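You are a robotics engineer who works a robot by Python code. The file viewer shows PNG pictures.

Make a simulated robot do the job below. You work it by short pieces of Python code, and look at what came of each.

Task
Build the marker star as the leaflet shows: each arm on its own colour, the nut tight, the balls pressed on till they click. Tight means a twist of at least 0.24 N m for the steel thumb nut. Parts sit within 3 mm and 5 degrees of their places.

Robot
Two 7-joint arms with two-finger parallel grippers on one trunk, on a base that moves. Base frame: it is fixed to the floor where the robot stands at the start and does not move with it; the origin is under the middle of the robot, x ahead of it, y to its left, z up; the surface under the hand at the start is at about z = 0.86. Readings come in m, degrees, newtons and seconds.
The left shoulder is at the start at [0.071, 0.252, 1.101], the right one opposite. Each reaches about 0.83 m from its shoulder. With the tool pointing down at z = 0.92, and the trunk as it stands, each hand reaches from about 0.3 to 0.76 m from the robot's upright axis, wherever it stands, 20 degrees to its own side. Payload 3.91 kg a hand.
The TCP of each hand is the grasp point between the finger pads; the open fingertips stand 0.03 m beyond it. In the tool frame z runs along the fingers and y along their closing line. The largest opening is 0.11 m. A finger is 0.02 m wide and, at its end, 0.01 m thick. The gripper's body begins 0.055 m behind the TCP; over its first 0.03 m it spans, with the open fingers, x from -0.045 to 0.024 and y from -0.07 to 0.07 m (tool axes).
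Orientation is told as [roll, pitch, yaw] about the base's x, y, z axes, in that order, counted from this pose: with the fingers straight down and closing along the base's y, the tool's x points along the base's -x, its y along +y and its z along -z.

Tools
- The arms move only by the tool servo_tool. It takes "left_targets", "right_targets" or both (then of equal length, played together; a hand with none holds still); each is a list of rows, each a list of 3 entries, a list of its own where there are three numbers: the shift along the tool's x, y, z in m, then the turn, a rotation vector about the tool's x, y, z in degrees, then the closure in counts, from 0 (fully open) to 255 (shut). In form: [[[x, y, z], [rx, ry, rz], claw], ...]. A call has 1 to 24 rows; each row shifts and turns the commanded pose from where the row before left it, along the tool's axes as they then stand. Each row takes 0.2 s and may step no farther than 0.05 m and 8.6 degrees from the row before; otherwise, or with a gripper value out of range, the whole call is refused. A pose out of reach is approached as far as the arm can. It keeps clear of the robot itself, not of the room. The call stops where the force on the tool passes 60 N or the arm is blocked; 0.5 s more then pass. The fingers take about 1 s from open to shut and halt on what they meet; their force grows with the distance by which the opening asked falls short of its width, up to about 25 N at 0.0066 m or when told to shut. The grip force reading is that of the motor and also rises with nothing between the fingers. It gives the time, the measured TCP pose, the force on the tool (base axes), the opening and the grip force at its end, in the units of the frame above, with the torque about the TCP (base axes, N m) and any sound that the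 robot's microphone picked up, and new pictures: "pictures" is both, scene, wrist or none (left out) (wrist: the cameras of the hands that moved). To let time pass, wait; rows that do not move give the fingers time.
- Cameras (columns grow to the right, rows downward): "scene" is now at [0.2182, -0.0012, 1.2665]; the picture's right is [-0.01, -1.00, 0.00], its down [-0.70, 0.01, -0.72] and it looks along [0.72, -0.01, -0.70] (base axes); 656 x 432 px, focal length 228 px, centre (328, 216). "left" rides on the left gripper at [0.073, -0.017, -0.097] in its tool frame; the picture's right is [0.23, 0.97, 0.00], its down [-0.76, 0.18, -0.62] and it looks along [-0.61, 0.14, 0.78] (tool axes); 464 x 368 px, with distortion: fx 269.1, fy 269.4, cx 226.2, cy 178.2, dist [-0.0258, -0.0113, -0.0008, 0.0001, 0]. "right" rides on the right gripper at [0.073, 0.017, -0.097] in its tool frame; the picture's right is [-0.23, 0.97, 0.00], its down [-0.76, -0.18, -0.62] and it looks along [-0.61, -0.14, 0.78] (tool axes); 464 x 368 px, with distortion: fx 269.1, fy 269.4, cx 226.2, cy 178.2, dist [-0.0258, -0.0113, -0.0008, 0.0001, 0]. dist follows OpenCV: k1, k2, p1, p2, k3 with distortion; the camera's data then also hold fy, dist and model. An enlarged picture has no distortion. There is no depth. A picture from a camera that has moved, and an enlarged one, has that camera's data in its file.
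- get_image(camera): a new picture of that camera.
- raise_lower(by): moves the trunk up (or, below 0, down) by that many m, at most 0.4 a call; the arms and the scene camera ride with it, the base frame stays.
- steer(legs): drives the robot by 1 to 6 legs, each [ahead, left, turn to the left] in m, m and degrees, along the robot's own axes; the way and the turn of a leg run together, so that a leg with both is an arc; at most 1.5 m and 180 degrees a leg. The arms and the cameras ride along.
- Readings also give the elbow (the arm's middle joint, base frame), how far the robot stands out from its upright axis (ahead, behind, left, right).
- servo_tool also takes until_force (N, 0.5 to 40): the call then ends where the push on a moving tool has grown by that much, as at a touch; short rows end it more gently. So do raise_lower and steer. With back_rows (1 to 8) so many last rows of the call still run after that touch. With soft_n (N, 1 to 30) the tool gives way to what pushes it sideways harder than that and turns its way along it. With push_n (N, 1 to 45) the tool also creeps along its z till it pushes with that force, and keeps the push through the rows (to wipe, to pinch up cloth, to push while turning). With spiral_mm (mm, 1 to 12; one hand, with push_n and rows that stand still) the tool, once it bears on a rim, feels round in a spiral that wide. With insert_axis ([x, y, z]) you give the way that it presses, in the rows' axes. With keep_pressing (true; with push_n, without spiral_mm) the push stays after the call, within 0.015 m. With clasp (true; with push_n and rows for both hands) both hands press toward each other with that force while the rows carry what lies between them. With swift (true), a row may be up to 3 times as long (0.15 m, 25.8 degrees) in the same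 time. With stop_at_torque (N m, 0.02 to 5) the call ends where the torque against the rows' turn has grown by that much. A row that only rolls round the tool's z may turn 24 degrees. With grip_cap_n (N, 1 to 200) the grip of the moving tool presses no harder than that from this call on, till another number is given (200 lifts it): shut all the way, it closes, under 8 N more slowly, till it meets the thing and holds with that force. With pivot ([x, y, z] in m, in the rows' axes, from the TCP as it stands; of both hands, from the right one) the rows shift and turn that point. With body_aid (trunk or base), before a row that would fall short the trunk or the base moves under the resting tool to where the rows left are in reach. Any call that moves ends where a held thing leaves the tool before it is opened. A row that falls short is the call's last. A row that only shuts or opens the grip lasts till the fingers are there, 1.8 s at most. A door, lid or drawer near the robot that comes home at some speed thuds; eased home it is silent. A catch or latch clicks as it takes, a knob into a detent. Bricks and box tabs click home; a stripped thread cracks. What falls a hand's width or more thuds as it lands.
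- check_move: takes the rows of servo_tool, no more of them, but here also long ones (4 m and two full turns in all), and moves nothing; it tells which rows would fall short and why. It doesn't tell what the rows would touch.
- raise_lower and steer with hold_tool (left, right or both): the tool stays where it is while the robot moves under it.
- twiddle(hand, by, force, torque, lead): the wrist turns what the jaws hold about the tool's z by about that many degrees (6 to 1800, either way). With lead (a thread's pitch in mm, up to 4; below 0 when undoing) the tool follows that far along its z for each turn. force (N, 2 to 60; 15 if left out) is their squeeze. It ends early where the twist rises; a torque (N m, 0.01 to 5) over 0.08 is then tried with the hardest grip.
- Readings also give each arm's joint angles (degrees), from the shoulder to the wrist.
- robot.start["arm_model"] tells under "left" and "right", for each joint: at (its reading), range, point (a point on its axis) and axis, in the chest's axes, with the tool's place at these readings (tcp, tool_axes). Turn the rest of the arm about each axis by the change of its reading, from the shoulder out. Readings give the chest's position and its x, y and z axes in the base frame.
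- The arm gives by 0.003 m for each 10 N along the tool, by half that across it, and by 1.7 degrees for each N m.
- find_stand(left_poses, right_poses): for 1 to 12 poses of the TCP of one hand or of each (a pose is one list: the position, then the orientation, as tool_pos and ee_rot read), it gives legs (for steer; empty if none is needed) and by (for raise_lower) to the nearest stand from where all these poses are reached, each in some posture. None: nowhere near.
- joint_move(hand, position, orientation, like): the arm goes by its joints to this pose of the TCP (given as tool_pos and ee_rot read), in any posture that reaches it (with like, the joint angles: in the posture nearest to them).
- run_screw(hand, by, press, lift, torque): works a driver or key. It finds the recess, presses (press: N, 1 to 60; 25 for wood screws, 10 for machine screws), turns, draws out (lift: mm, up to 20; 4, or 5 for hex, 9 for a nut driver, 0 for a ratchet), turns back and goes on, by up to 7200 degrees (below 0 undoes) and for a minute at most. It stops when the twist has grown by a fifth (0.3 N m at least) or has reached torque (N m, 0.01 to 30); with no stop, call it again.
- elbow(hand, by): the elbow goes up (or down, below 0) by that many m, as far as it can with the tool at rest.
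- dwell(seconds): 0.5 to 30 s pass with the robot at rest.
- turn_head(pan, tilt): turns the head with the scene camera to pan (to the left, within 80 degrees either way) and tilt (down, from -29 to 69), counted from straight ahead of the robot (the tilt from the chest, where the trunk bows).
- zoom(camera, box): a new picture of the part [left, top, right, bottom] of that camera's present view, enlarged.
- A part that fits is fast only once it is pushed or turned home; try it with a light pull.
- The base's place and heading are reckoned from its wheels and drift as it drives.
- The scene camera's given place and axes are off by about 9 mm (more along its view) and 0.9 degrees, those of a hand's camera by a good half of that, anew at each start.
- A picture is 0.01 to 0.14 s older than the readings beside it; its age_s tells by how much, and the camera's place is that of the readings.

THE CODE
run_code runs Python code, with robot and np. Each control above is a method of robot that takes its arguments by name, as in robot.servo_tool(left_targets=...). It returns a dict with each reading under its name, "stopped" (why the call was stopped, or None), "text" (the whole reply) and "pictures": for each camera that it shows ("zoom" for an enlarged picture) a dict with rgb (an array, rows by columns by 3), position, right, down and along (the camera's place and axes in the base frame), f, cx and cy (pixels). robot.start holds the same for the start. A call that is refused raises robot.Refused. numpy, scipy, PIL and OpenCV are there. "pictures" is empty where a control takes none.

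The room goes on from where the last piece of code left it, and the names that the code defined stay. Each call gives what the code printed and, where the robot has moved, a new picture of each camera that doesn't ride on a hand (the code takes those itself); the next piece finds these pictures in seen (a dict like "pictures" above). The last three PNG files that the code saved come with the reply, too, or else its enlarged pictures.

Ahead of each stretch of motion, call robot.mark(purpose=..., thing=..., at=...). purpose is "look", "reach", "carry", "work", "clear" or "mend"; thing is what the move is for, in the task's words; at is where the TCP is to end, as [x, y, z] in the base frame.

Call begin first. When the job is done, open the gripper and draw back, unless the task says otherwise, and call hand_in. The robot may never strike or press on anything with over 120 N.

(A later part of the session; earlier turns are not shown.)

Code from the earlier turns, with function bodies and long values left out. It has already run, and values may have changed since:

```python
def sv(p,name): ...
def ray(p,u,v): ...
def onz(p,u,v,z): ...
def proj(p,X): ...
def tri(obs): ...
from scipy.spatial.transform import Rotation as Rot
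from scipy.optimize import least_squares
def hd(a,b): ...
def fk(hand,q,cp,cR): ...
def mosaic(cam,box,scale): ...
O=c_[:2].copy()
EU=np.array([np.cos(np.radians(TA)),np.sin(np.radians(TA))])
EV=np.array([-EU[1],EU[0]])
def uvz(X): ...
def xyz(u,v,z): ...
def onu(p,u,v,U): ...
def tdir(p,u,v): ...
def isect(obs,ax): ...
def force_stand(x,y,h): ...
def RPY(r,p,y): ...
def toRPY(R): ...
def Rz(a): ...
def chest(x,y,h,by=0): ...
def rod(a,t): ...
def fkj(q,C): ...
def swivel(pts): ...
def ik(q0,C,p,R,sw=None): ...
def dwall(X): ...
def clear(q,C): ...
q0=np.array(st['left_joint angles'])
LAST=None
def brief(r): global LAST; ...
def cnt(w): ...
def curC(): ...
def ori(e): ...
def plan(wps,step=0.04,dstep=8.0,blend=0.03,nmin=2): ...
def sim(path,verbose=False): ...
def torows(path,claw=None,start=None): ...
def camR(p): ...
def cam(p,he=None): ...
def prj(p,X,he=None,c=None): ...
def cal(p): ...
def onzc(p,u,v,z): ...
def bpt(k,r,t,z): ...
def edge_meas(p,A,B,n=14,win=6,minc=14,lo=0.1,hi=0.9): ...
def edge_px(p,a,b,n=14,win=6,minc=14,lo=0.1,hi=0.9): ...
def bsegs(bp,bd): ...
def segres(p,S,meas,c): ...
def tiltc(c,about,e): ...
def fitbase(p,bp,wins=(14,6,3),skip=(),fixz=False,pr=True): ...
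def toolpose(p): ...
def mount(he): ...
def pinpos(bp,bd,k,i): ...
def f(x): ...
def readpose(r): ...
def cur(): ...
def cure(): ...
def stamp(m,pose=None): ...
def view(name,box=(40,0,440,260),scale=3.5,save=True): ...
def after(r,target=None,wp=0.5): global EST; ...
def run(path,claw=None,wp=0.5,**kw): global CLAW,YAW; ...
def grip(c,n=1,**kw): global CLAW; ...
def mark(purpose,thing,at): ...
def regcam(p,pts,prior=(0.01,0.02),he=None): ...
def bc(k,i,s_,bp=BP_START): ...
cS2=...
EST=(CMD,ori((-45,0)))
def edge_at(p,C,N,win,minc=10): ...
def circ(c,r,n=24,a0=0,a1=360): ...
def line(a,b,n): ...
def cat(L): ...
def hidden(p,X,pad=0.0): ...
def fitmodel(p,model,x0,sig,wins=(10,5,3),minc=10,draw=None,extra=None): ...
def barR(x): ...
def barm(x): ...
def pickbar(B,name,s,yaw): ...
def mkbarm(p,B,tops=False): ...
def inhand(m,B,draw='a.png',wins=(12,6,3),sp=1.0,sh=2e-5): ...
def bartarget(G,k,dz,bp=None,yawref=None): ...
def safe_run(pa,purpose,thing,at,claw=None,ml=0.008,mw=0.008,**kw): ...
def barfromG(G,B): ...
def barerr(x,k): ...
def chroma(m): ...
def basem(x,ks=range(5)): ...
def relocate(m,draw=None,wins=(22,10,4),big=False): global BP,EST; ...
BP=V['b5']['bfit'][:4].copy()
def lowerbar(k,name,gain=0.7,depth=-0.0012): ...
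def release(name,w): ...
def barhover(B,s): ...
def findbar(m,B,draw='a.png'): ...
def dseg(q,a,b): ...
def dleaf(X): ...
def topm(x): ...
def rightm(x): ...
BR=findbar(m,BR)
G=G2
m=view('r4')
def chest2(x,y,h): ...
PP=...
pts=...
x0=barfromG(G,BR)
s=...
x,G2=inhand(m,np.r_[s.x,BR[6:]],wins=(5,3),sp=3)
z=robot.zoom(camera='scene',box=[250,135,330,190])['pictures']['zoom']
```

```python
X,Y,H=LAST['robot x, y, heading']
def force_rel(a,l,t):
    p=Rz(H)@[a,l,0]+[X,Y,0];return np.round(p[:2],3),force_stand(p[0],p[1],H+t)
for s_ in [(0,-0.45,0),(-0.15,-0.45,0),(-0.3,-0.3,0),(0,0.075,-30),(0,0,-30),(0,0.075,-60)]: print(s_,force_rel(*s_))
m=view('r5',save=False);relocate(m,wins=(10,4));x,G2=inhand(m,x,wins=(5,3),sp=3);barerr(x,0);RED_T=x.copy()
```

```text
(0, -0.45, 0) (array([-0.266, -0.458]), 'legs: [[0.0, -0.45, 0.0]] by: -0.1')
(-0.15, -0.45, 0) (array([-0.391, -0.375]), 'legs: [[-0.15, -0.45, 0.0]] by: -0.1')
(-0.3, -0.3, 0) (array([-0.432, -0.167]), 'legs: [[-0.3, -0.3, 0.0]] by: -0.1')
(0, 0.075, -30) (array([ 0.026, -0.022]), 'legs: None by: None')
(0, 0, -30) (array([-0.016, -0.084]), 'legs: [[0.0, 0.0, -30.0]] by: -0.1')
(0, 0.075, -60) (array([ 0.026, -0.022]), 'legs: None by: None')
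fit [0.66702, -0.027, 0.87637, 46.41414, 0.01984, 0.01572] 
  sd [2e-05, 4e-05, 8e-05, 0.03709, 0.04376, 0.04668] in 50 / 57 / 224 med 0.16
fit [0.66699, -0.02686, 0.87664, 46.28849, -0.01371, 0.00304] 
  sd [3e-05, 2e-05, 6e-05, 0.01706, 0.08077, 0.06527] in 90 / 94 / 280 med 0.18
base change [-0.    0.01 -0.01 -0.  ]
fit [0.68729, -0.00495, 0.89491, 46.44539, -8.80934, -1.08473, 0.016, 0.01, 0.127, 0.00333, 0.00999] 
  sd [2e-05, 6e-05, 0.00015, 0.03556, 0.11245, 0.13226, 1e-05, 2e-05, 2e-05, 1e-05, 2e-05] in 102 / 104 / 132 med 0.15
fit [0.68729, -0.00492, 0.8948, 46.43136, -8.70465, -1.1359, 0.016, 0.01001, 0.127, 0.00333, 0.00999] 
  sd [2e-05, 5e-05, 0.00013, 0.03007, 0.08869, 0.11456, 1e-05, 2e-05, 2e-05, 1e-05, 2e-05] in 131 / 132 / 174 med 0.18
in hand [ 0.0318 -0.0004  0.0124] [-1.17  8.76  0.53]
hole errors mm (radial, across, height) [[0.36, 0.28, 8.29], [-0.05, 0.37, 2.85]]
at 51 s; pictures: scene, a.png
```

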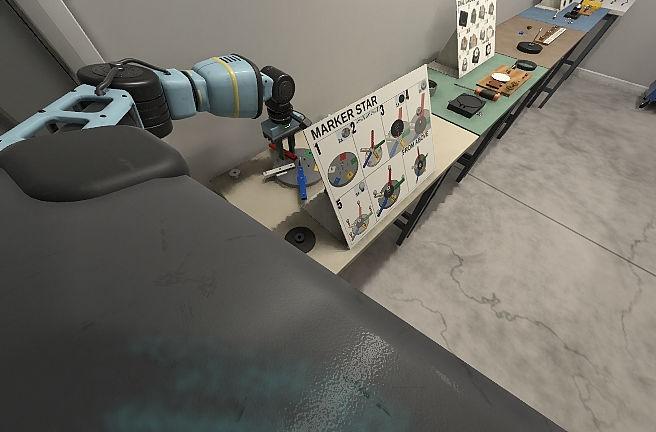

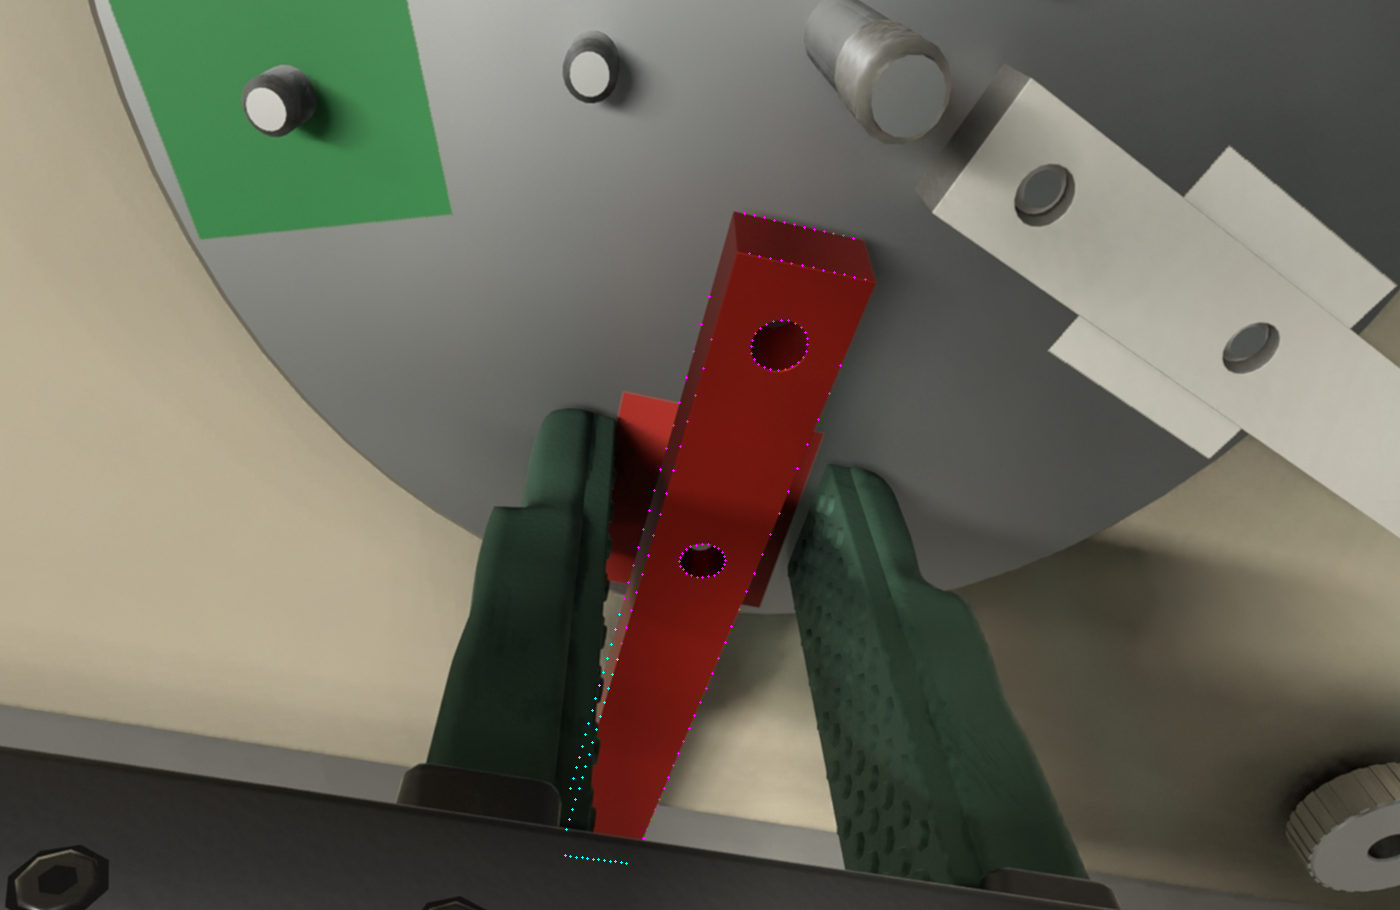

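```python
p=EST[0];y0=cure()
tg=xyz(0.285,0.39,0.985)
pa=plan([(p+[0,0,0.06],y0),(tg,(32,0))],blend=0.02,step=0.03)
r=safe_run(pa,"clear","red arm",tg)
mark("reach","yellow arm",[0.846,-0.099,0.892])
r=robot.steer(legs=[[-0.025,0.025,-38]],hold_tool="left");brief(r);print(r['robot x, y, heading'],r['chest position']);after(r)
print(uvz(fkj(np.array(r['left_joint angles']),curC())[2][1]))
m=view('s1',(0,0,464,260),3)
```

```text
sim rows 6 leaf (0.113, 'cam') wall (0.056, 'body') err 0.0 q [102.  46. -91.  52.  90. -85.  72.] sw 2
t 52.2 stop None pos [0.7379, -0.0236, 0.9855] uv [0.2835 0.3881] rot [0.1, 0.5, 32.0] F [0.6, 0.1, 0.2] T [0.0, 0.01, 0.0] w 0.0307 gf 0.1
   q [102.3, 46.3, -90.9, 52.5, 90.5, -85.5, 71.9] elbow uv [-0.018  0.331  1.202] {"left joints allow a turn about the tool's z of": [240.0, -100.0]}
   read-target mm [-2.  -0.8  0.8] deg [-0.21  0.45 -0.03]
   EST [ 0.7393 -0.0237  0.9854] [31.98 -0.25  0.03] clear ((0.112, 'cam'), (0.057, 'body')) sw 2 chest z 1.2262
t 58.0 stop None pos [0.7378, -0.0151, 0.9851] uv [0.2774 0.394 ] rot [-0.1, 0.4, 32.6] F [-0.3, 0.1, -0.4] T [0.0, 0.0, -0.01] w 0.0307 gf 0.1
   q [100.8, 111.2, -94.9, 88.4, 92.7, -80.1, 80.5] elbow uv [-0.027  0.379  1.227] {}
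[-0.0051, -0.0471, -71.0] [-0.0041, -0.0642, 1.2263]
   EST [ 0.738  -0.0157  0.9856] [32.56 -0.37 -0.15] clear ((0.117, 'cam'), (0.048, 'fore')) sw 9 chest z 1.2263
[-0.0822  0.0505  1.2207]
at 58 s; pictures: scene, v_s1.png
```

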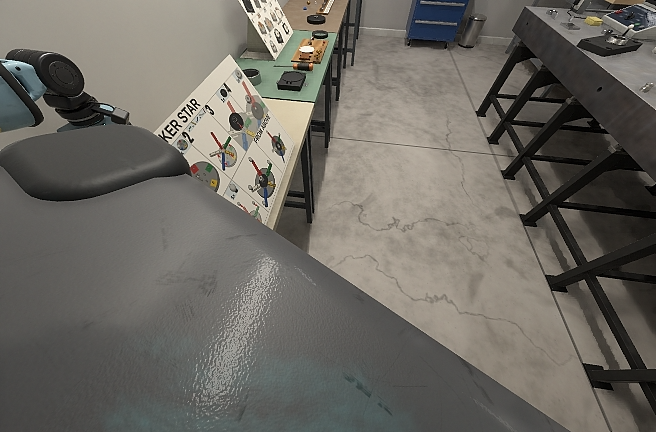

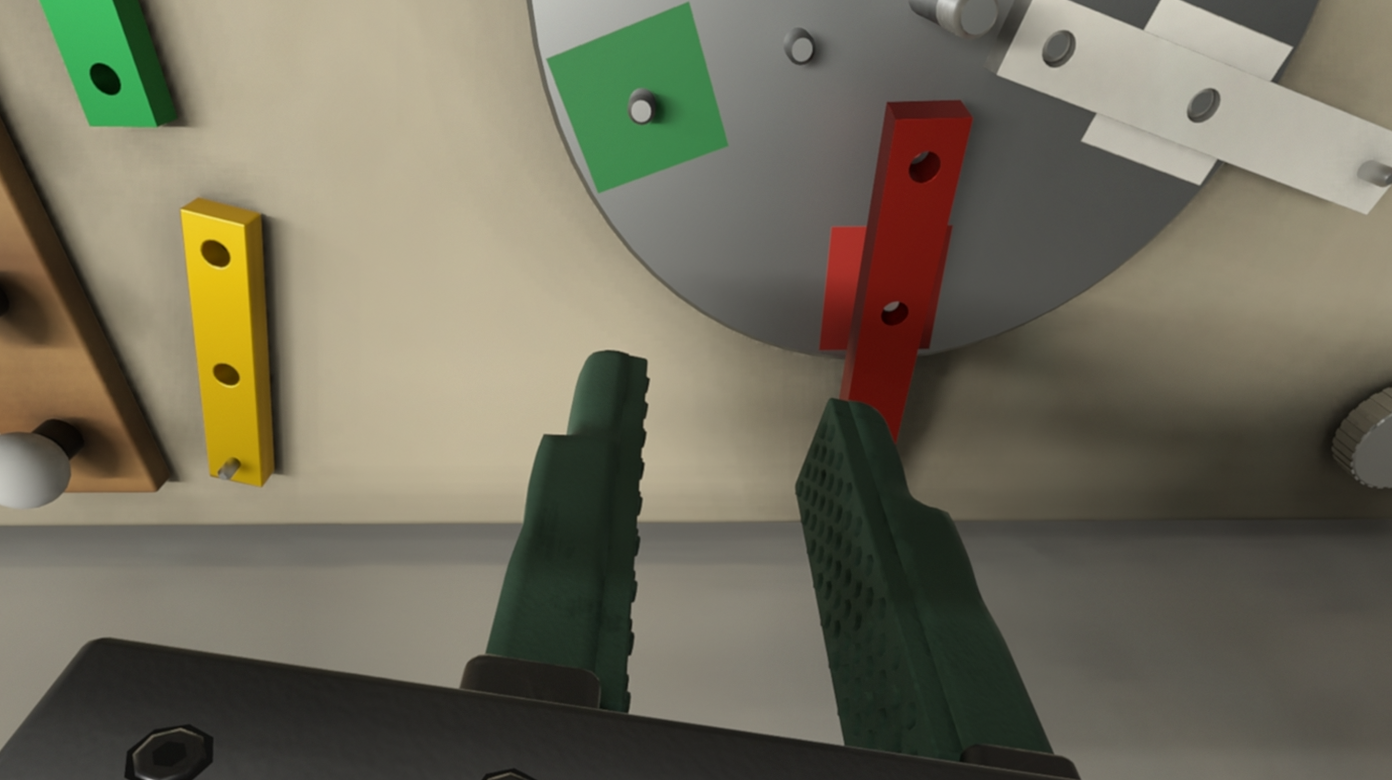

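```python
BPref=BP.copy();Oref=O.copy();EUref=EU.copy()
def reframe():
    global O,EU,EV
    Q=Rz(BP[3]-BPref[3])[:2,:2];O=BP[:2]+Q@(Oref-BPref[:2]);EU=Q@EUref;EV=np.array([-EU[1],EU[0]])
def fromref(X): X=np.array(X);return Rz(BP[3]-BPref[3])@(X-np.r_[BPref[:2],0])+np.r_[BP[:2],0]
def manualbase(m,obs):
    stamp(m,m['T0'])
    s=least_squares(lambda y:np.r_[np.concatenate([prj(m,bc(*k,bp=y))[0]-uv for k,uv in obs]),(y[2]-0.8763)/0.001],BP,x_scale=[1e-3]*3+[1]);print('manual',s.x,np.std(s.fun));m['BP0']=s.x.copy()
manualbase(m,[((4,0,1),(728,147)),((4,1,1),(599,193)),((4,1,-1),(547,59)),((0,0,-1),(832,228)),((1,0,-1),(1082,140)),((1,1,1),(1292,46))])
relocate(m,'b.png',wins=(5,3));reframe();print(BP-BPref)
a=onzc(m,215,253,0.8703);b=onzc(m,226,374,0.8703)
BY=findbar(m,np.r_[a,hd(a,b),0,0,0.016,0.010,0.076,0.00336,0.010]);print(uvz(BY[:3]))
print('green h1',onzc(m,105,79,0.8703),fromref([0.8102,-0.1444,0.87]))
for uv in [(171,479),(10,135)]:
    X_=onzc(m,*uv,0.8603);print('rack',uvz(X_),barR(BY).T@(X_-BY[:3]))
print('ball1',tri([(cal(m),27,470),(dict(cS2,position=fromref(cS2['position'])),959,122)]))
print('edge',uvz(onzc(m,100,524,0.8603)),uvz(onzc(m,1300,519,0.8603)))
```

```text
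manual [ 0.6659 -0.0264  0.8761 46.446 ] 0.6605455852108425
fit [0.66611, -0.02643, 0.87487, 46.384, 0.00411, 0.00552] 
  sd [3e-05, 6e-05, 0.00017, 0.05118, 0.04906, 0.04976] in 73 / 91 / 224 med 0.21
fit [0.66596, -0.02657, 0.87629, 46.36633, -0.01146, 0.28491] 
  sd [3e-05, 2e-05, 0.00013, 0.02086, 0.13438, 0.08436] in 127 / 127 / 280 med 0.15
base change [ 0.62 -0.12 -0.21 -0.08]
[-0.0005  0.0003 -0.0007  0.0778]
fit [0.83196, -0.10737, 0.86808, 30.53472, 0.03093, -0.01627, 0.01599, 0.01, 0.07562, 0.0034, 0.00998] 
  sd [0.00019, 5e-05, 0.00028, 0.05644, 0.04938, 0.04959, 1e-05, 2e-05, 0.00012, 2e-05, 2e-05] in 117 / 132 / 132 med 0.33
fit [0.83236, -0.10748, 0.86739, 30.56327, 0.13286, -0.06108, 0.01598, 0.01, 0.07579, 0.00342, 0.00997] 
  sd [0.00022, 6e-05, 0.00034, 0.06657, 0.09648, 0.09713, 1e-05, 2e-05, 0.00016, 2e-05, 2e-05] in 115 / 131 / 132 med 0.22
[0.4102 0.3962 0.8674]
green h1 [ 0.8101 -0.1437  0.8703] [ 0.8099 -0.1439  0.87  ]
rack [0.455  0.4741 0.8603] [ 0.0865 -0.0242 -0.0073]
rack [0.4558 0.3694 0.8603] [-0.0148 -0.0508 -0.0071]
ball1 (array([ 0.9178, -0.1144,  0.8873]), array([0.8, 0.8]))
edge [0.4869 0.4936 0.8603] [0.0737 0.4842 0.8603]
at 58 s; pictures: b.png, a.png
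```

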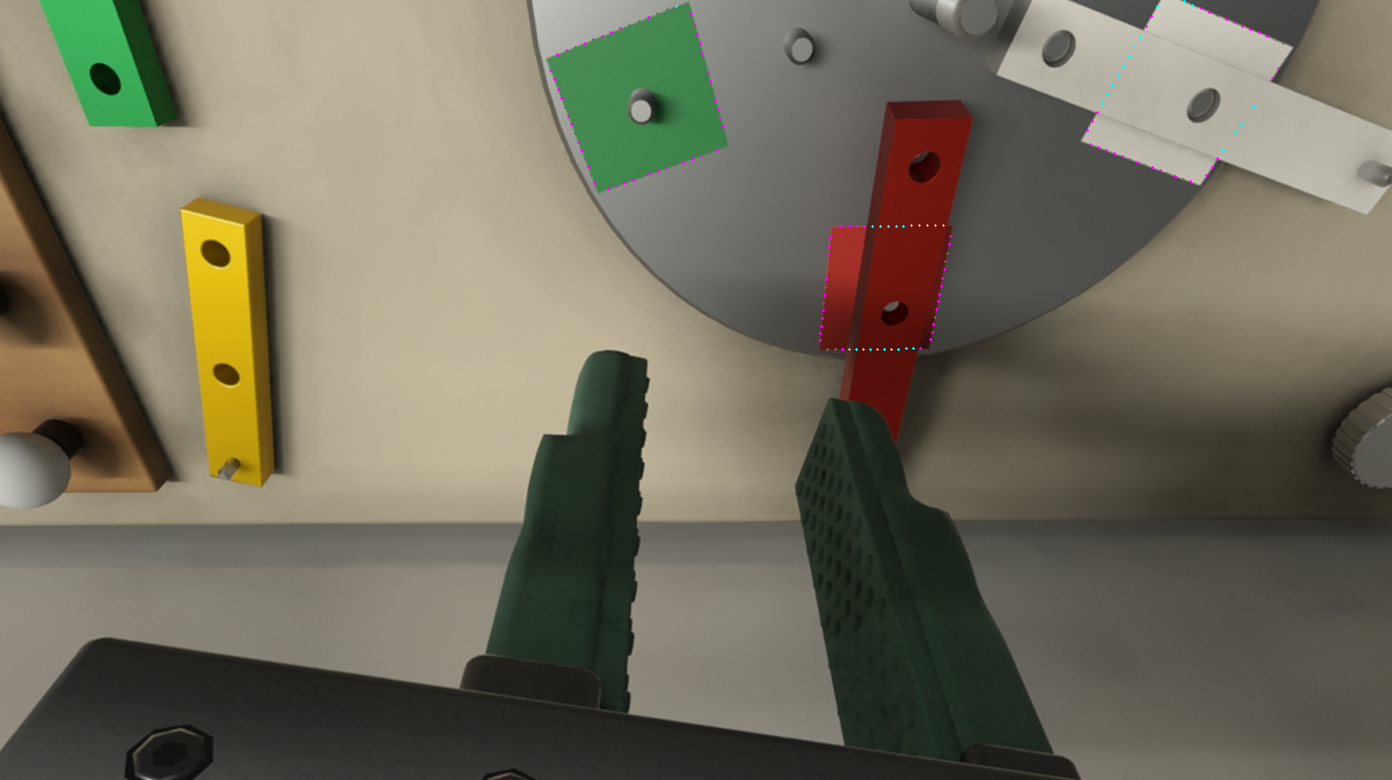

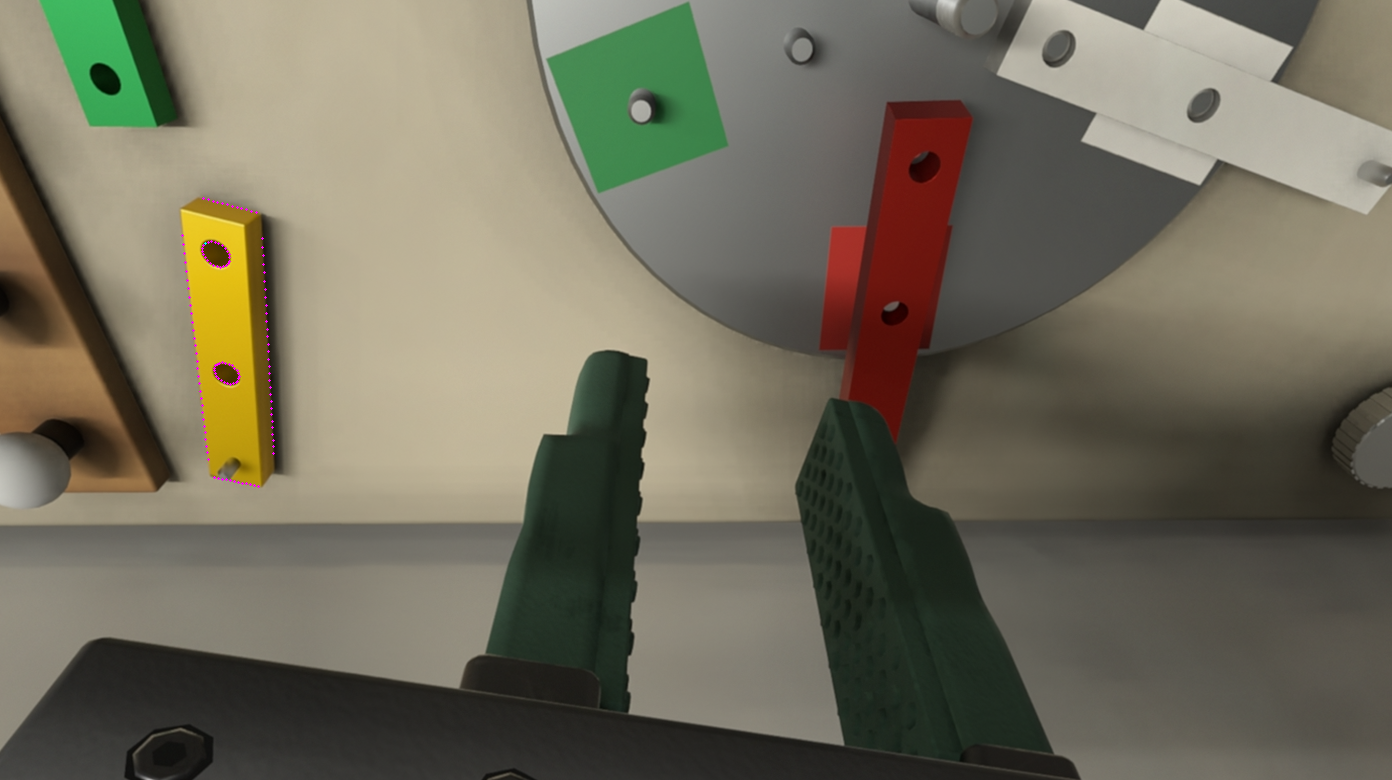

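```python
BY[2]=0.8697;BY[:2]=[0.831,-0.1072]
hov=barhover(BY,0.02);p=EST[0];y0=cure();y1=BY[3]
pa=plan([(hov+[0,0,0.035],(y1,0)),(hov,(y1,0))],blend=0.022,step=0.03)
r=safe_run(pa,"reach","yellow arm",hov-[0,0,0.039])
m=view('y0',save=False);BY=findbar(m,np.r_[BY[:4],0,0,BY[6:]])
```

```text
sim rows 8 leaf (0.041, 'up') wall (0.029, 'body') err 0.0 q [ 93.  79. -99.  39. 106. -74.  59.] sw 20
t 60.0 stop None pos [0.8482, -0.0978, 0.9283] uv [0.4145 0.4142] rot [0.2, 0.1, 30.8] F [-0.6, -0.1, 0.8] T [-0.01, -0.02, -0.01] w 0.0307 gf 0.0
   q [91.2, 78.9, -96.9, 38.0, 105.6, -74.8, 59.2] elbow uv [0.138 0.301 1.193] {"left joints allow a turn about the tool's z of": [230.0, -110.0]}
   read-target mm [-0.2 -1.  -1.2] deg [0.09 0.24 0.21]
   EST [ 0.8481 -0.0975  0.9291] [30.67 -0.08  0.1 ] clear ((0.038, 'up'), (0.03, 'body')) sw 20 chest z 1.2263
fit [0.8305, -0.10647, 0.86974, 30.60631, 0.0164, 0.02282, 0.01598, 0.01, 0.07494, 0.00347, 0.00997] 
  sd [4e-05, 5e-05, 0.00013, 0.04287, 0.0489, 0.04854, 1e-05, 2e-05, 8e-05, 1e-05, 2e-05] in 102 / 122 / 132 med 0.16
fit [0.8305, -0.10646, 0.86972, 30.59545, 0.04709, 0.07849, 0.01597, 0.01, 0.07491, 0.00349, 0.00997] 
  sd [4e-05, 5e-05, 0.00015, 0.04655, 0.0932, 0.09005, 1e-05, 2e-05, 9e-05, 1e-05, 2e-05] in 102 / 117 / 132 med 0.13
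at 60 s; pictures: scene, a.png
```

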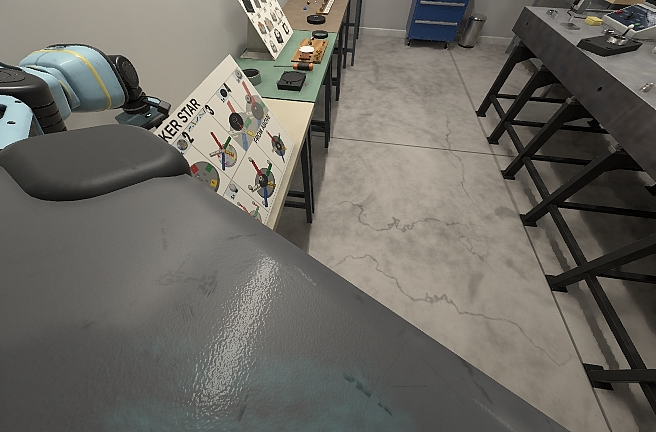

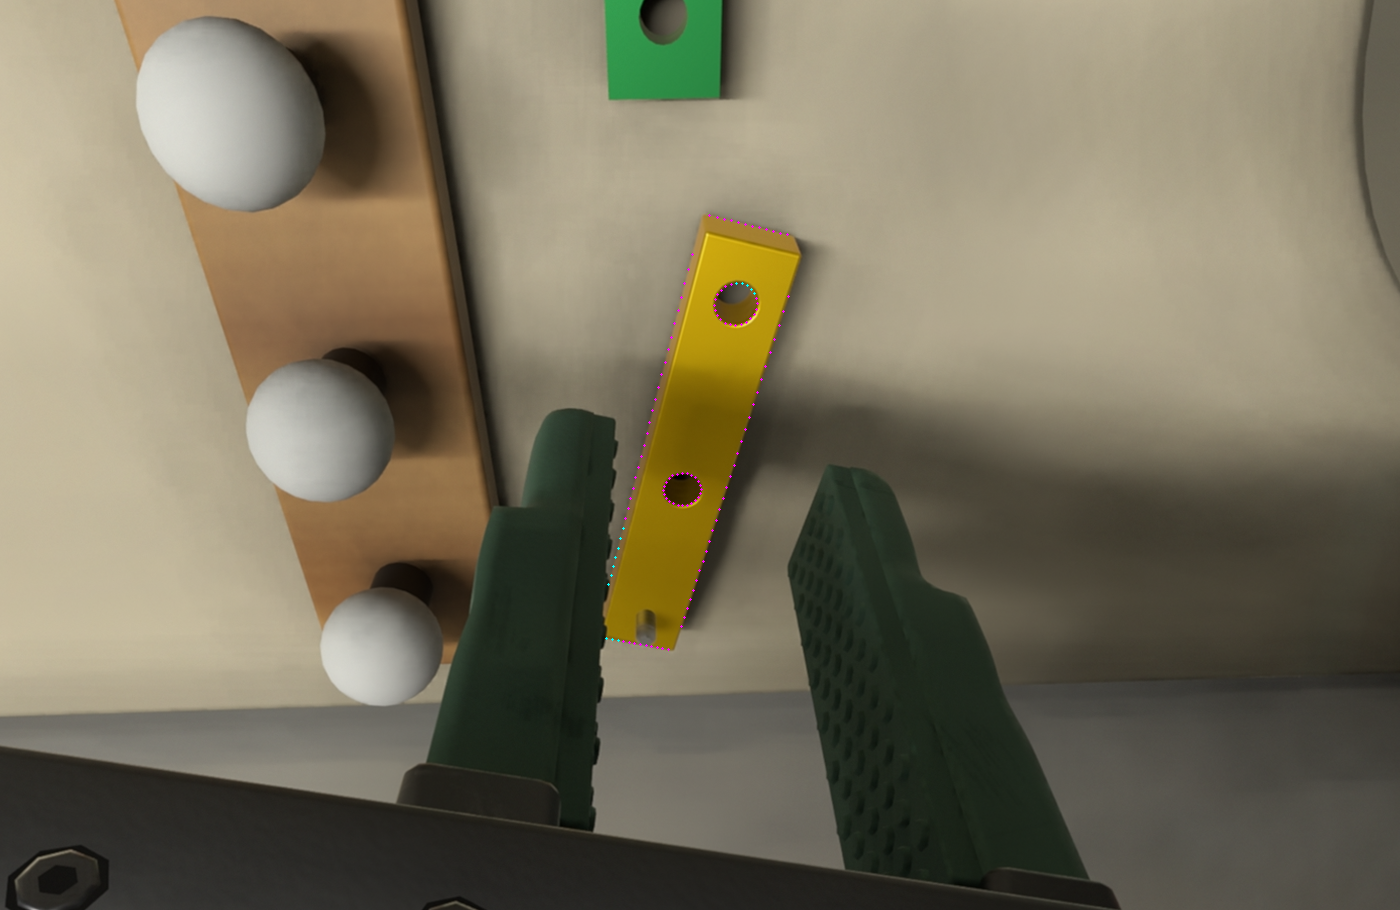

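```python
BY[4:]=[0,0,0.016,0.010,0.075,0.00345,0.010]
tg=BY[:3]+Rz(BY[3])@[0.02,0,0]+[0,0,0.0212];pa=plan([(tg,(BY[3],0))]);res=sim(pa);txt=robot.check_move(left_targets=torows(pa))['text'];print(txt);assert 'every' in txt and res[0]>0.01
r=pickbar(BY,"yellow arm",0.02,BY[3])
m=view('y1',(0,0,440,260));x,G=inhand(m,BY,sp=0.1,wins=(12,6,3),draw=None)
t,e=bartarget(G,3,0.0135);p=EST[0];y0=cure()
pa=plan([(p+np.r_[-0.004*EU,0.062],y0),(np.r_[t[:2],0.955],e),(t,e)],blend=0.022,step=0.03)
r=safe_run(pa,"carry","yellow arm",bartarget(G,3,0)[0])
m=view('y2',save=False);relocate(m,'b.png');barerr(barfromG(G,BY),3)
x,G2=inhand(m,barfromG(G,BY),wins=(3,2),sp=0.2,draw=None);barerr(x,3)
```

```text
sim rows 2 leaf (0.023, 'up') wall (0.029, 'body') err 0.0 q [ 84.  76. -97.  33. 112. -70.  56.] sw 26
every row is in reach
t 61.4 stop None pos [0.8468, -0.0967, 0.8908] uv [0.4128 0.414 ] rot [0.2, 0.1, 30.8] F [-1.1, 0.1, 0.7] T [-0.04, 0.0, -0.02] w 0.0307 gf 0.2
   q [83.8, 75.4, -96.4, 33.1, 111.3, -70.6, 56.2] elbow uv [0.15  0.29  1.176] {"left joints allow a turn about the tool's z of": [220.0, -110.0]}
   read-target mm [-0.6 -0.1  0.7] deg [0.12 0.2  0.19]
   EST [ 0.8474 -0.0963  0.8913] [30.69 -0.06  0.1 ] clear ((0.022, 'up'), (0.031, 'body')) sw 26 chest z 1.2263
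t 62.4 stop None pos [0.8468, -0.0968, 0.8907] uv [0.4128 0.4139] rot [0.2, 0.1, 30.3] F [0.0, -0.6, 0.3] T [0.0, 0.0, 0.0] w 0.0152 gf 25.1
   q [83.8, 75.4, -96.3, 33.1, 111.2, -70.6, 55.8] elbow uv [0.15  0.29  1.176] {'left_mean force': [-0.08, 0.16, 0.11], 'right_mean force': [0.13, 0.35, 0.27], "left joints allow a turn about the tool's z of": [220.0, -110.0]}
   read-target mm [-0.3 -0.4 -0.2] deg [ 0.1   0.04 -0.44]
   EST [ 0.8473 -0.0965  0.8912] [30.54 -0.05  0.14] clear ((0.022, 'up'), (0.03, 'body')) sw 26 chest z 1.2263
fit [0.83072, -0.10655, 0.86912, 31.21561, 0.03232, 0.20361, 0.016, 0.01, 0.075, 0.00348, 0.01] 
  sd [5e-05, 7e-05, 0.00017, 0.05888, 0.09201, 0.19165, 1e-05, 2e-05, 2e-05, 2e-05, 2e-05] in 43 / 59 / 132 med 0.32
fit [0.8307, -0.10635, 0.86911, 31.02213, -0.12156, 0.23933, 0.016, 0.01, 0.075, 0.00347, 0.01001] 
  sd [5e-05, 6e-05, 0.00016, 0.05431, 0.08397, 0.16614, 1e-05, 2e-05, 2e-05, 2e-05, 2e-05] in 58 / 68 / 174 med 0.31
in hand [ 0.0193 -0.0001  0.0221] [0.1  0.07 0.48]
sim rows 21 leaf (0.029, 'up') wall (0.029, 'body') err 0.0 q [ 92. 108. -99. 104.  89. -66. -31.] sw 19
t 67.1 stop None pos [0.6597, -0.0728, 0.9216] uv [0.264 0.298] rot [-0.1, -0.1, -98.2] F [-1.5, -0.2, -0.5] T [0.02, -0.02, -0.03] w 0.0152 gf 24.9
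   q [97.0, 108.5, -103.0, 104.5, 87.4, -68.2, -30.9] elbow uv [-0.01   0.379  1.228] {"left joints allow a turn about the tool's z of": [140.0, -200.0]}
   read-target mm [-0.4  0.6  0.2] deg [ 0.02 -0.06 -0.14]
   EST [ 0.66   -0.0731  0.9217] [-98.18   0.06  -0.07] clear ((0.044, 'body'), (0.055, 'up')) sw 17 chest z 1.2267
fit [0.66632, -0.0259, 0.87612, 46.42422, 0.04484, 0.04854] 
  sd [3e-05, 1e-05, 4e-05, 0.01569, 0.04809, 0.0383] in 67 / 95 / 224 med 0.29
fit [0.66628, -0.02581, 0.87619, 46.47679, -0.12046, -0.02202] 
  sd [4e-05, 1e-05, 6e-05, 0.01746, 0.12656, 0.05411] in 94 / 95 / 280 med 0.18
base change [-0.24  0.83  0.35  0.11]
hole errors mm (radial, across, height) [[0.46, 0.09, 13.31], [0.46, -0.02, 13.23]]
fit [0.66299, -0.05437, 0.89805, -98.18836, 0.12568, -0.11325, 0.016, 0.00998, 0.075, 0.00346, 0.01] 
  sd [4e-05, 0.0001, 0.00022, 0.06009, 0.1542, 0.17904, 1e-05, 2e-05, 2e-05, 1e-05, 2e-05] in 51 / 56 / 132 med 0.19
fit [0.66289, -0.0541, 0.89854, -98.27944, 0.42737, -0.04321, 0.016, 0.01, 0.075, 0.00346, 0.00999] 
  sd [4e-05, 9e-05, 0.00021, 0.05531, 0.13934, 0.1658, 1e-05, 2e-05, 2e-05, 1e-05, 2e-05] in 69 / 71 / 174 med 0.37
in hand [0.0192 0.0002 0.0232] [ 0.07 -0.48 -0.1 ]
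hole errors mm (radial, across, height) [[0.66, 0.36, 12.26], [0.65, -0.12, 12.53]]
at 67 s; pictures: scene, v_y1.png, b.png
```

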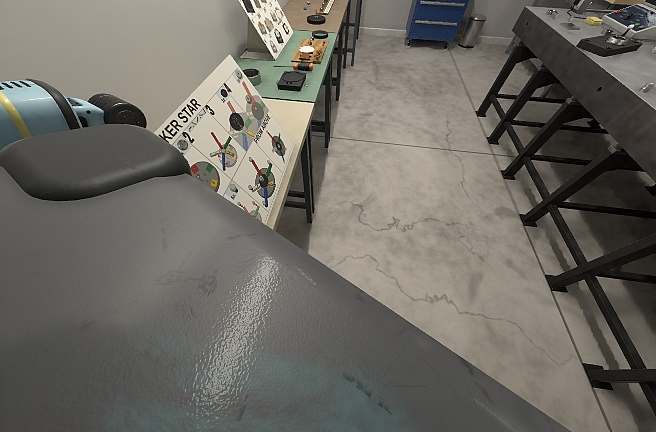

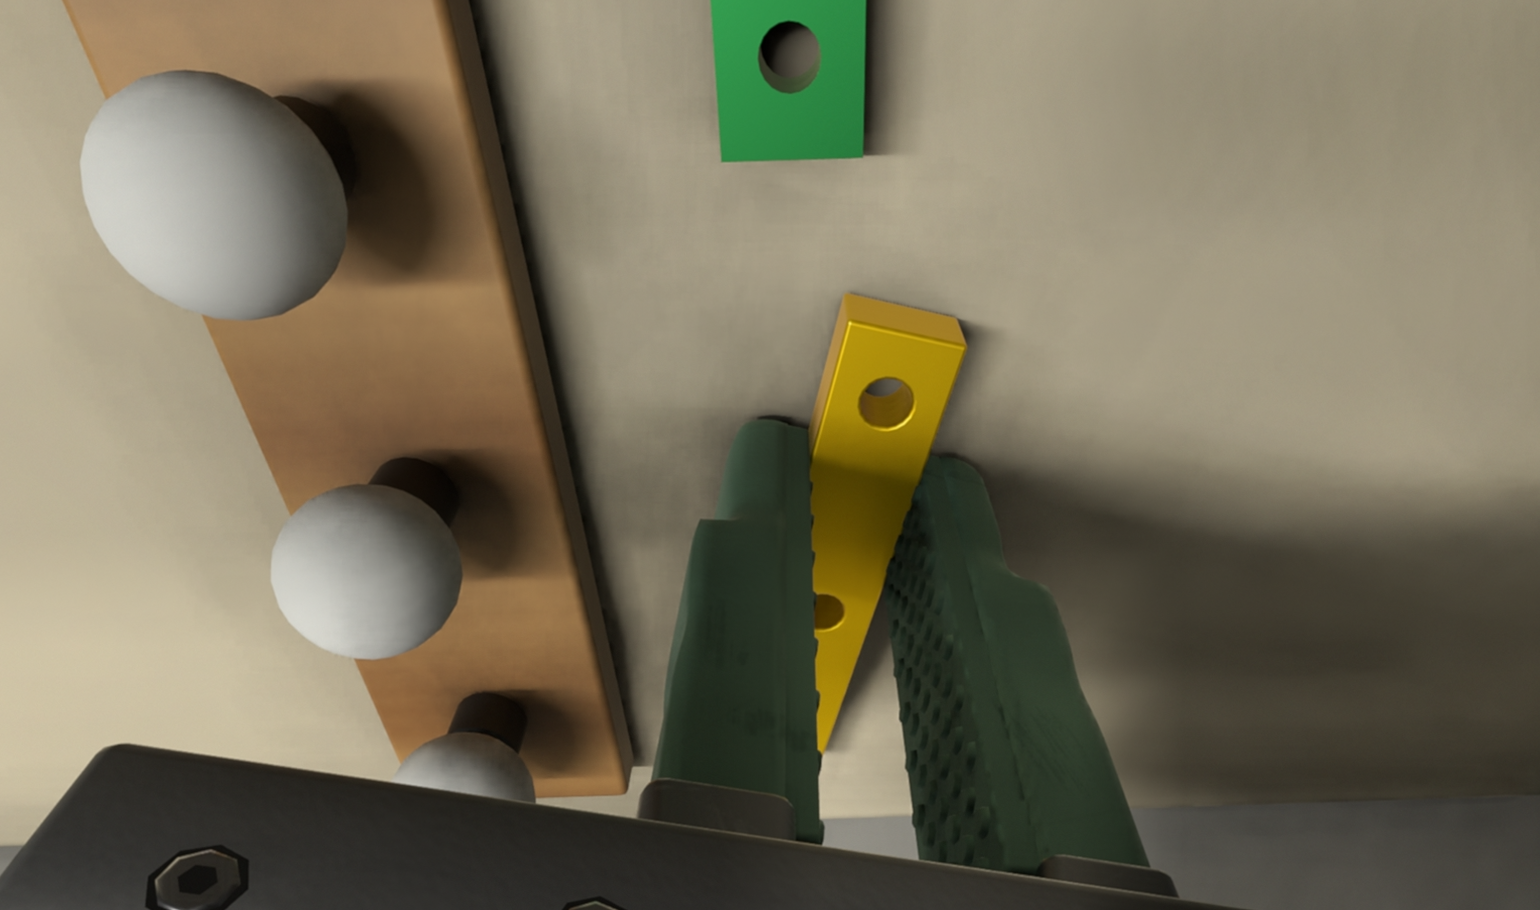

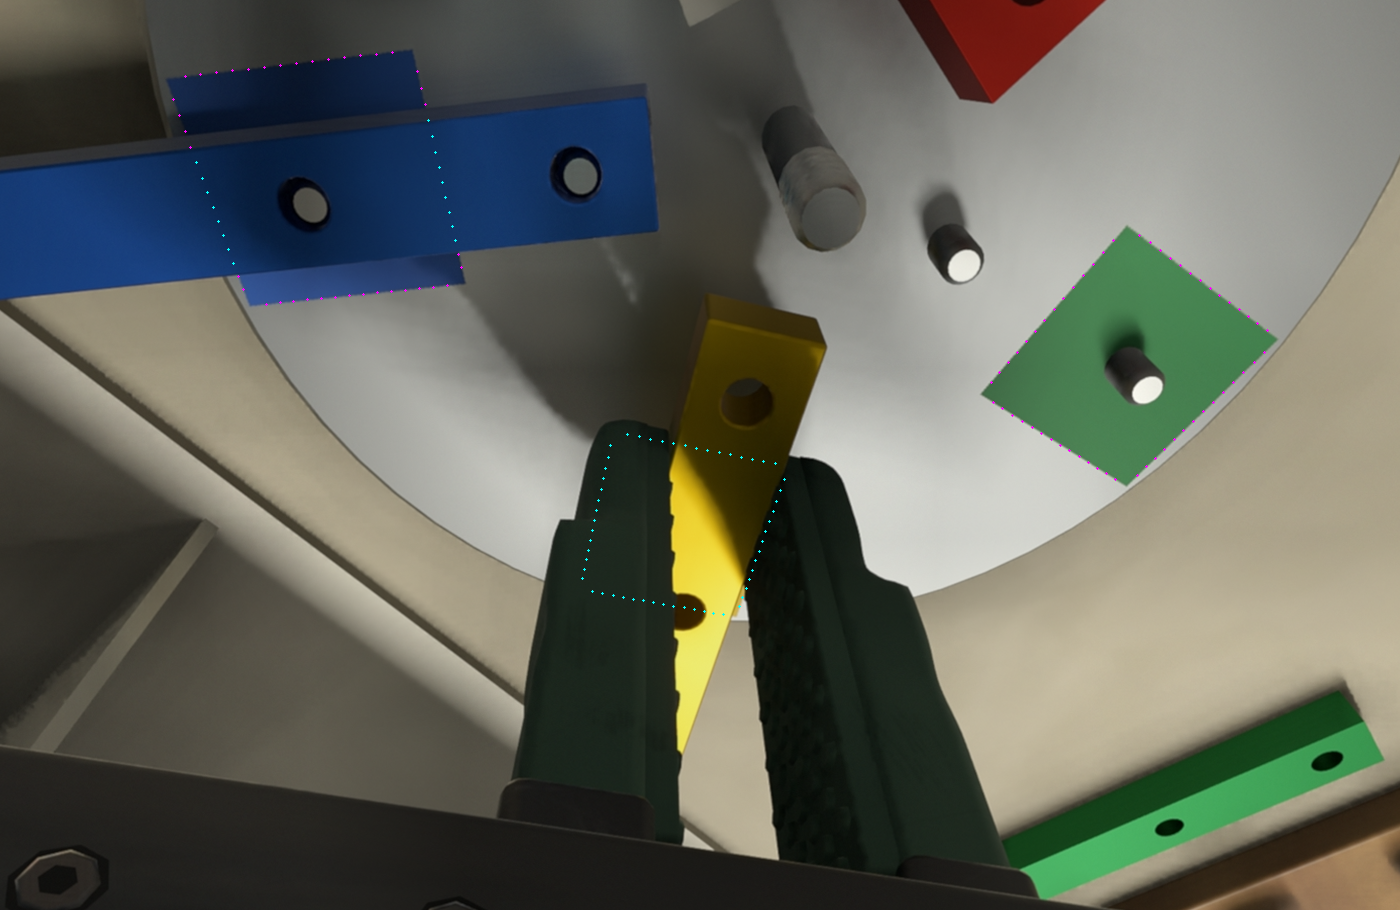

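```python
G=(G[0],Rot.from_matrix([G[1],G2[1]]).mean([0.7,0.3]).as_matrix())
r=lowerbar(3,"yellow arm",gain=0.8,depth=-0.001)
m=view('y3');relocate(m,wins=(10,4));x,G2=inhand(m,barfromG(G,BY),wins=(5,3),sp=0.3,draw=None);barerr(x,3)
```

```text
t 69.1 stop stopped in row 6 (left hand): the force on the tool changed by as much as was asked; the commanded pose now lies on the row's line, as far along as the tool got pos [0.6611, -0.0736, 0.9068] uv [0.2656 0.2985] rot [0.0, 0.0, -97.7] F [0.0, 0.3, 0.5] T [0.02, 0.0, 0.01] w 0.0152 gf 24.6
   q [96.0, 107.4, -104.8, 103.4, 87.2, -65.5, -30.3] elbow uv [-0.005  0.375  1.226] {"left joints allow a turn about the tool's z of": [140.0, -200.0], 'stopped in row 6 (left hand)': "the force on the tool changed by as much as was asked; the commanded pose now lies on the row's line, as far along as the tool got"}
   read-target mm [ 0.4 -0.7 -0.3] deg [-0.08 -0.1   0.15]
   EST [ 0.6605 -0.0735  0.907 ] [-97.75  -0.02   0.02] clear ((0.04, 'body'), (0.056, 'up')) sw 19 chest z 1.2267
fit [0.66648, -0.02645, 0.87593, 46.26894, 0.06501, 0.06281] 
  sd [3e-05, 1e-05, 4e-05, 0.01519, 0.04462, 0.03612] in 77 / 95 / 224 med 0.37
fit [0.66634, -0.02639, 0.87589, 46.36355, -0.12471, -0.11492] 
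  sd [3e-05, 1e-05, 5e-05, 0.01646, 0.09061, 0.04477] in 96 / 96 / 280 med 0.19
base change [ 0.01 -0.6  -0.3  -0.11]
fit [0.66334, -0.05468, 0.88341, -97.88342, 0.3129, -0.17568, 0.016, 0.00999, 0.075, 0.00344, 0.01] 
  sd [4e-05, 0.0001, 0.00023, 0.07123, 0.18254, 0.17246, 1e-05, 2e-05, 2e-05, 1e-05, 2e-05] in 50 / 58 / 132 med 0.25
fit [0.6633, -0.05455, 0.88363, -97.96753, 0.74768, -0.24887, 0.016, 0.01, 0.075, 0.00344, 0.00999] 
  sd [3e-05, 8e-05, 0.0002, 0.05919, 0.13085, 0.15716, 1e-05, 2e-05, 2e-05, 1e-05, 2e-05] in 67 / 73 / 174 med 0.24
in hand [0.0191 0.0003 0.0234] [-0.13 -0.88 -0.22]
hole errors mm (radial, across, height) [[0.51, 0.76, -2.35], [0.5, 0.55, -1.88]]
at 69 s; pictures: scene, v_y3.png
```

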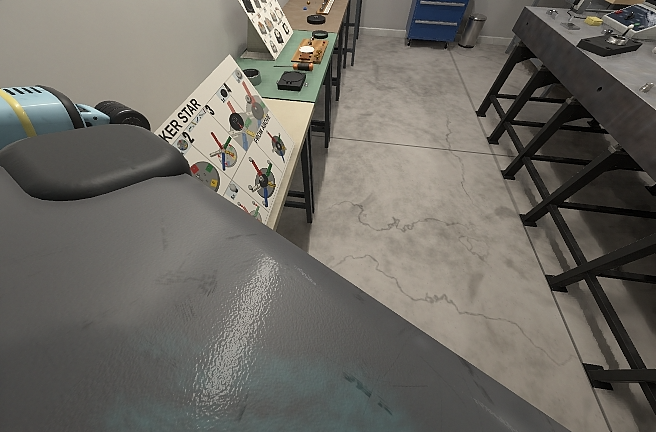

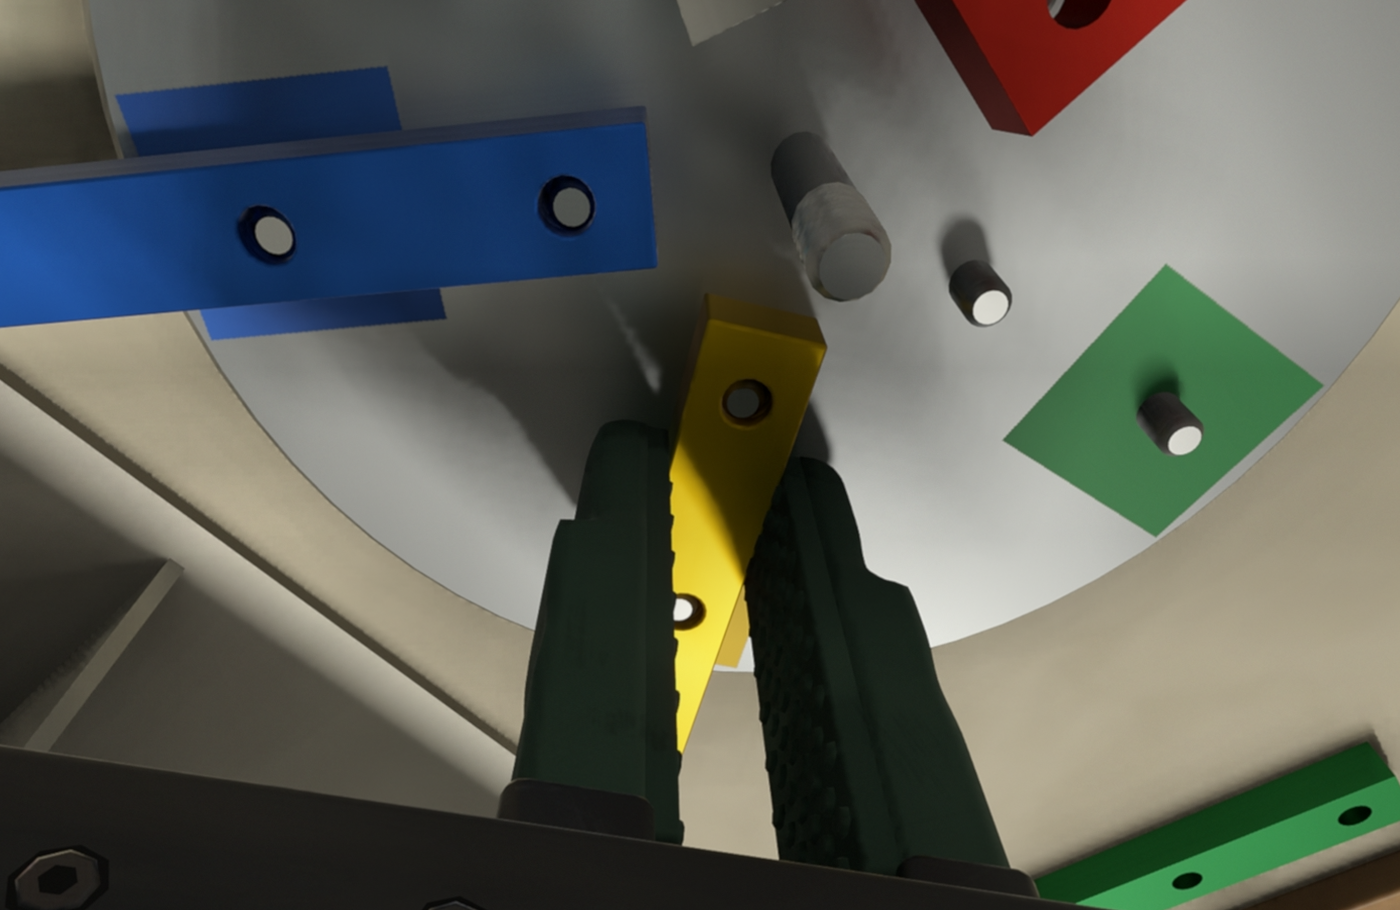

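```python
release("yellow arm",0.029)
a=np.array([0.8101,-0.1437,0.8699]);b=a+[0.7841-0.8102,-0.1696+0.1444,0]
BG=np.r_[a,hd(a,b),0,0,0.016,0.010,0.100,0.00336,0.010]
hov=barhover(BG,0.03);p=EST[0];y0=cure();y1=BG[3]
pa=plan([(p+[0,0,0.048],y0),(hov+[0,0,0.026],(y1,0)),(hov,(y1,0))],blend=0.02,step=0.03)
r=safe_run(pa,"reach","green arm",hov-[0,0,0.039])
m=view('g0',(40,0,464,260),save=False);BG=findbar(m,BG)
```

```text
t 69.8 stop None pos [0.6611, -0.0736, 0.9068] uv [0.2656 0.2985] rot [0.0, 0.0, -97.7] F [-0.1, -0.5, -0.4] T [0.01, 0.01, -0.03] w 0.0289 gf 0.1
   q [96.0, 107.4, -104.8, 103.4, 87.2, -65.5, -30.3] elbow uv [-0.005  0.375  1.226] {'left_mean force': [0.0, -0.3, 0.33], 'right_mean force': [-0.17, 0.22, 0.02], "left joints allow a turn about the tool's z of": [140.0, -200.0]}
   read-target mm [-0. -0. -0.] deg [-0.12 -0.11 -0.  ]
   EST [ 0.6605 -0.0735  0.907 ] [-97.75  -0.09  -0.06] clear ((0.04, 'body'), (0.056, 'up')) sw 19 chest z 1.2267
sim rows 10 leaf (0.043, 'body') wall (0.052, 'up') err 0.0 q [ 96.  83. -98.  61.  98. -73. -87.] sw 16
t 72.2 stop None pos [0.7892, -0.1629, 0.9311] uv [0.4192 0.3265] rot [-0.1, -0.3, -135.9] F [-0.7, -0.4, 0.5] T [0.02, -0.02, -0.01] w 0.0289 gf 0.1
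   q [92.8, 82.9, -94.3, 61.1, 97.6, -73.8, -87.6] elbow uv [0.121 0.318 1.201] {"left joints allow a turn about the tool's z of": [80.0, -260.0]}
   read-target mm [0.2 1.4 1.2] deg [-0.21  0.28  0.06]
   EST [ 0.7886 -0.1638  0.9305] [-135.98    0.17   -0.02] clear ((0.055, 'up'), (0.076, 'cam')) sw 15 chest z 1.2267
fit [0.80953, -0.14421, 0.87008, -135.25975, -0.02301, -0.01573, 0.016, 0.01002, 0.10081, 0.00331, 0.01] 
  sd [2e-05, 5e-05, 0.00013, 0.02842, 0.04831, 0.04861, 1e-05, 2e-05, 0.00012, 1e-05, 2e-05] in 102 / 103 / 132 med 0.15
fit [0.80953, -0.14421, 0.87012, -135.25229, -0.07755, -0.06728, 0.016, 0.01003, 0.10088, 0.00329, 0.01001] 
  sd [2e-05, 5e-05, 0.00014, 0.03062, 0.0876, 0.08845, 1e-05, 2e-05, 0.00014, 1e-05, 2e-05] in 109 / 110 / 132 med 0.1
at 72 s; pictures: scene, a.png
```

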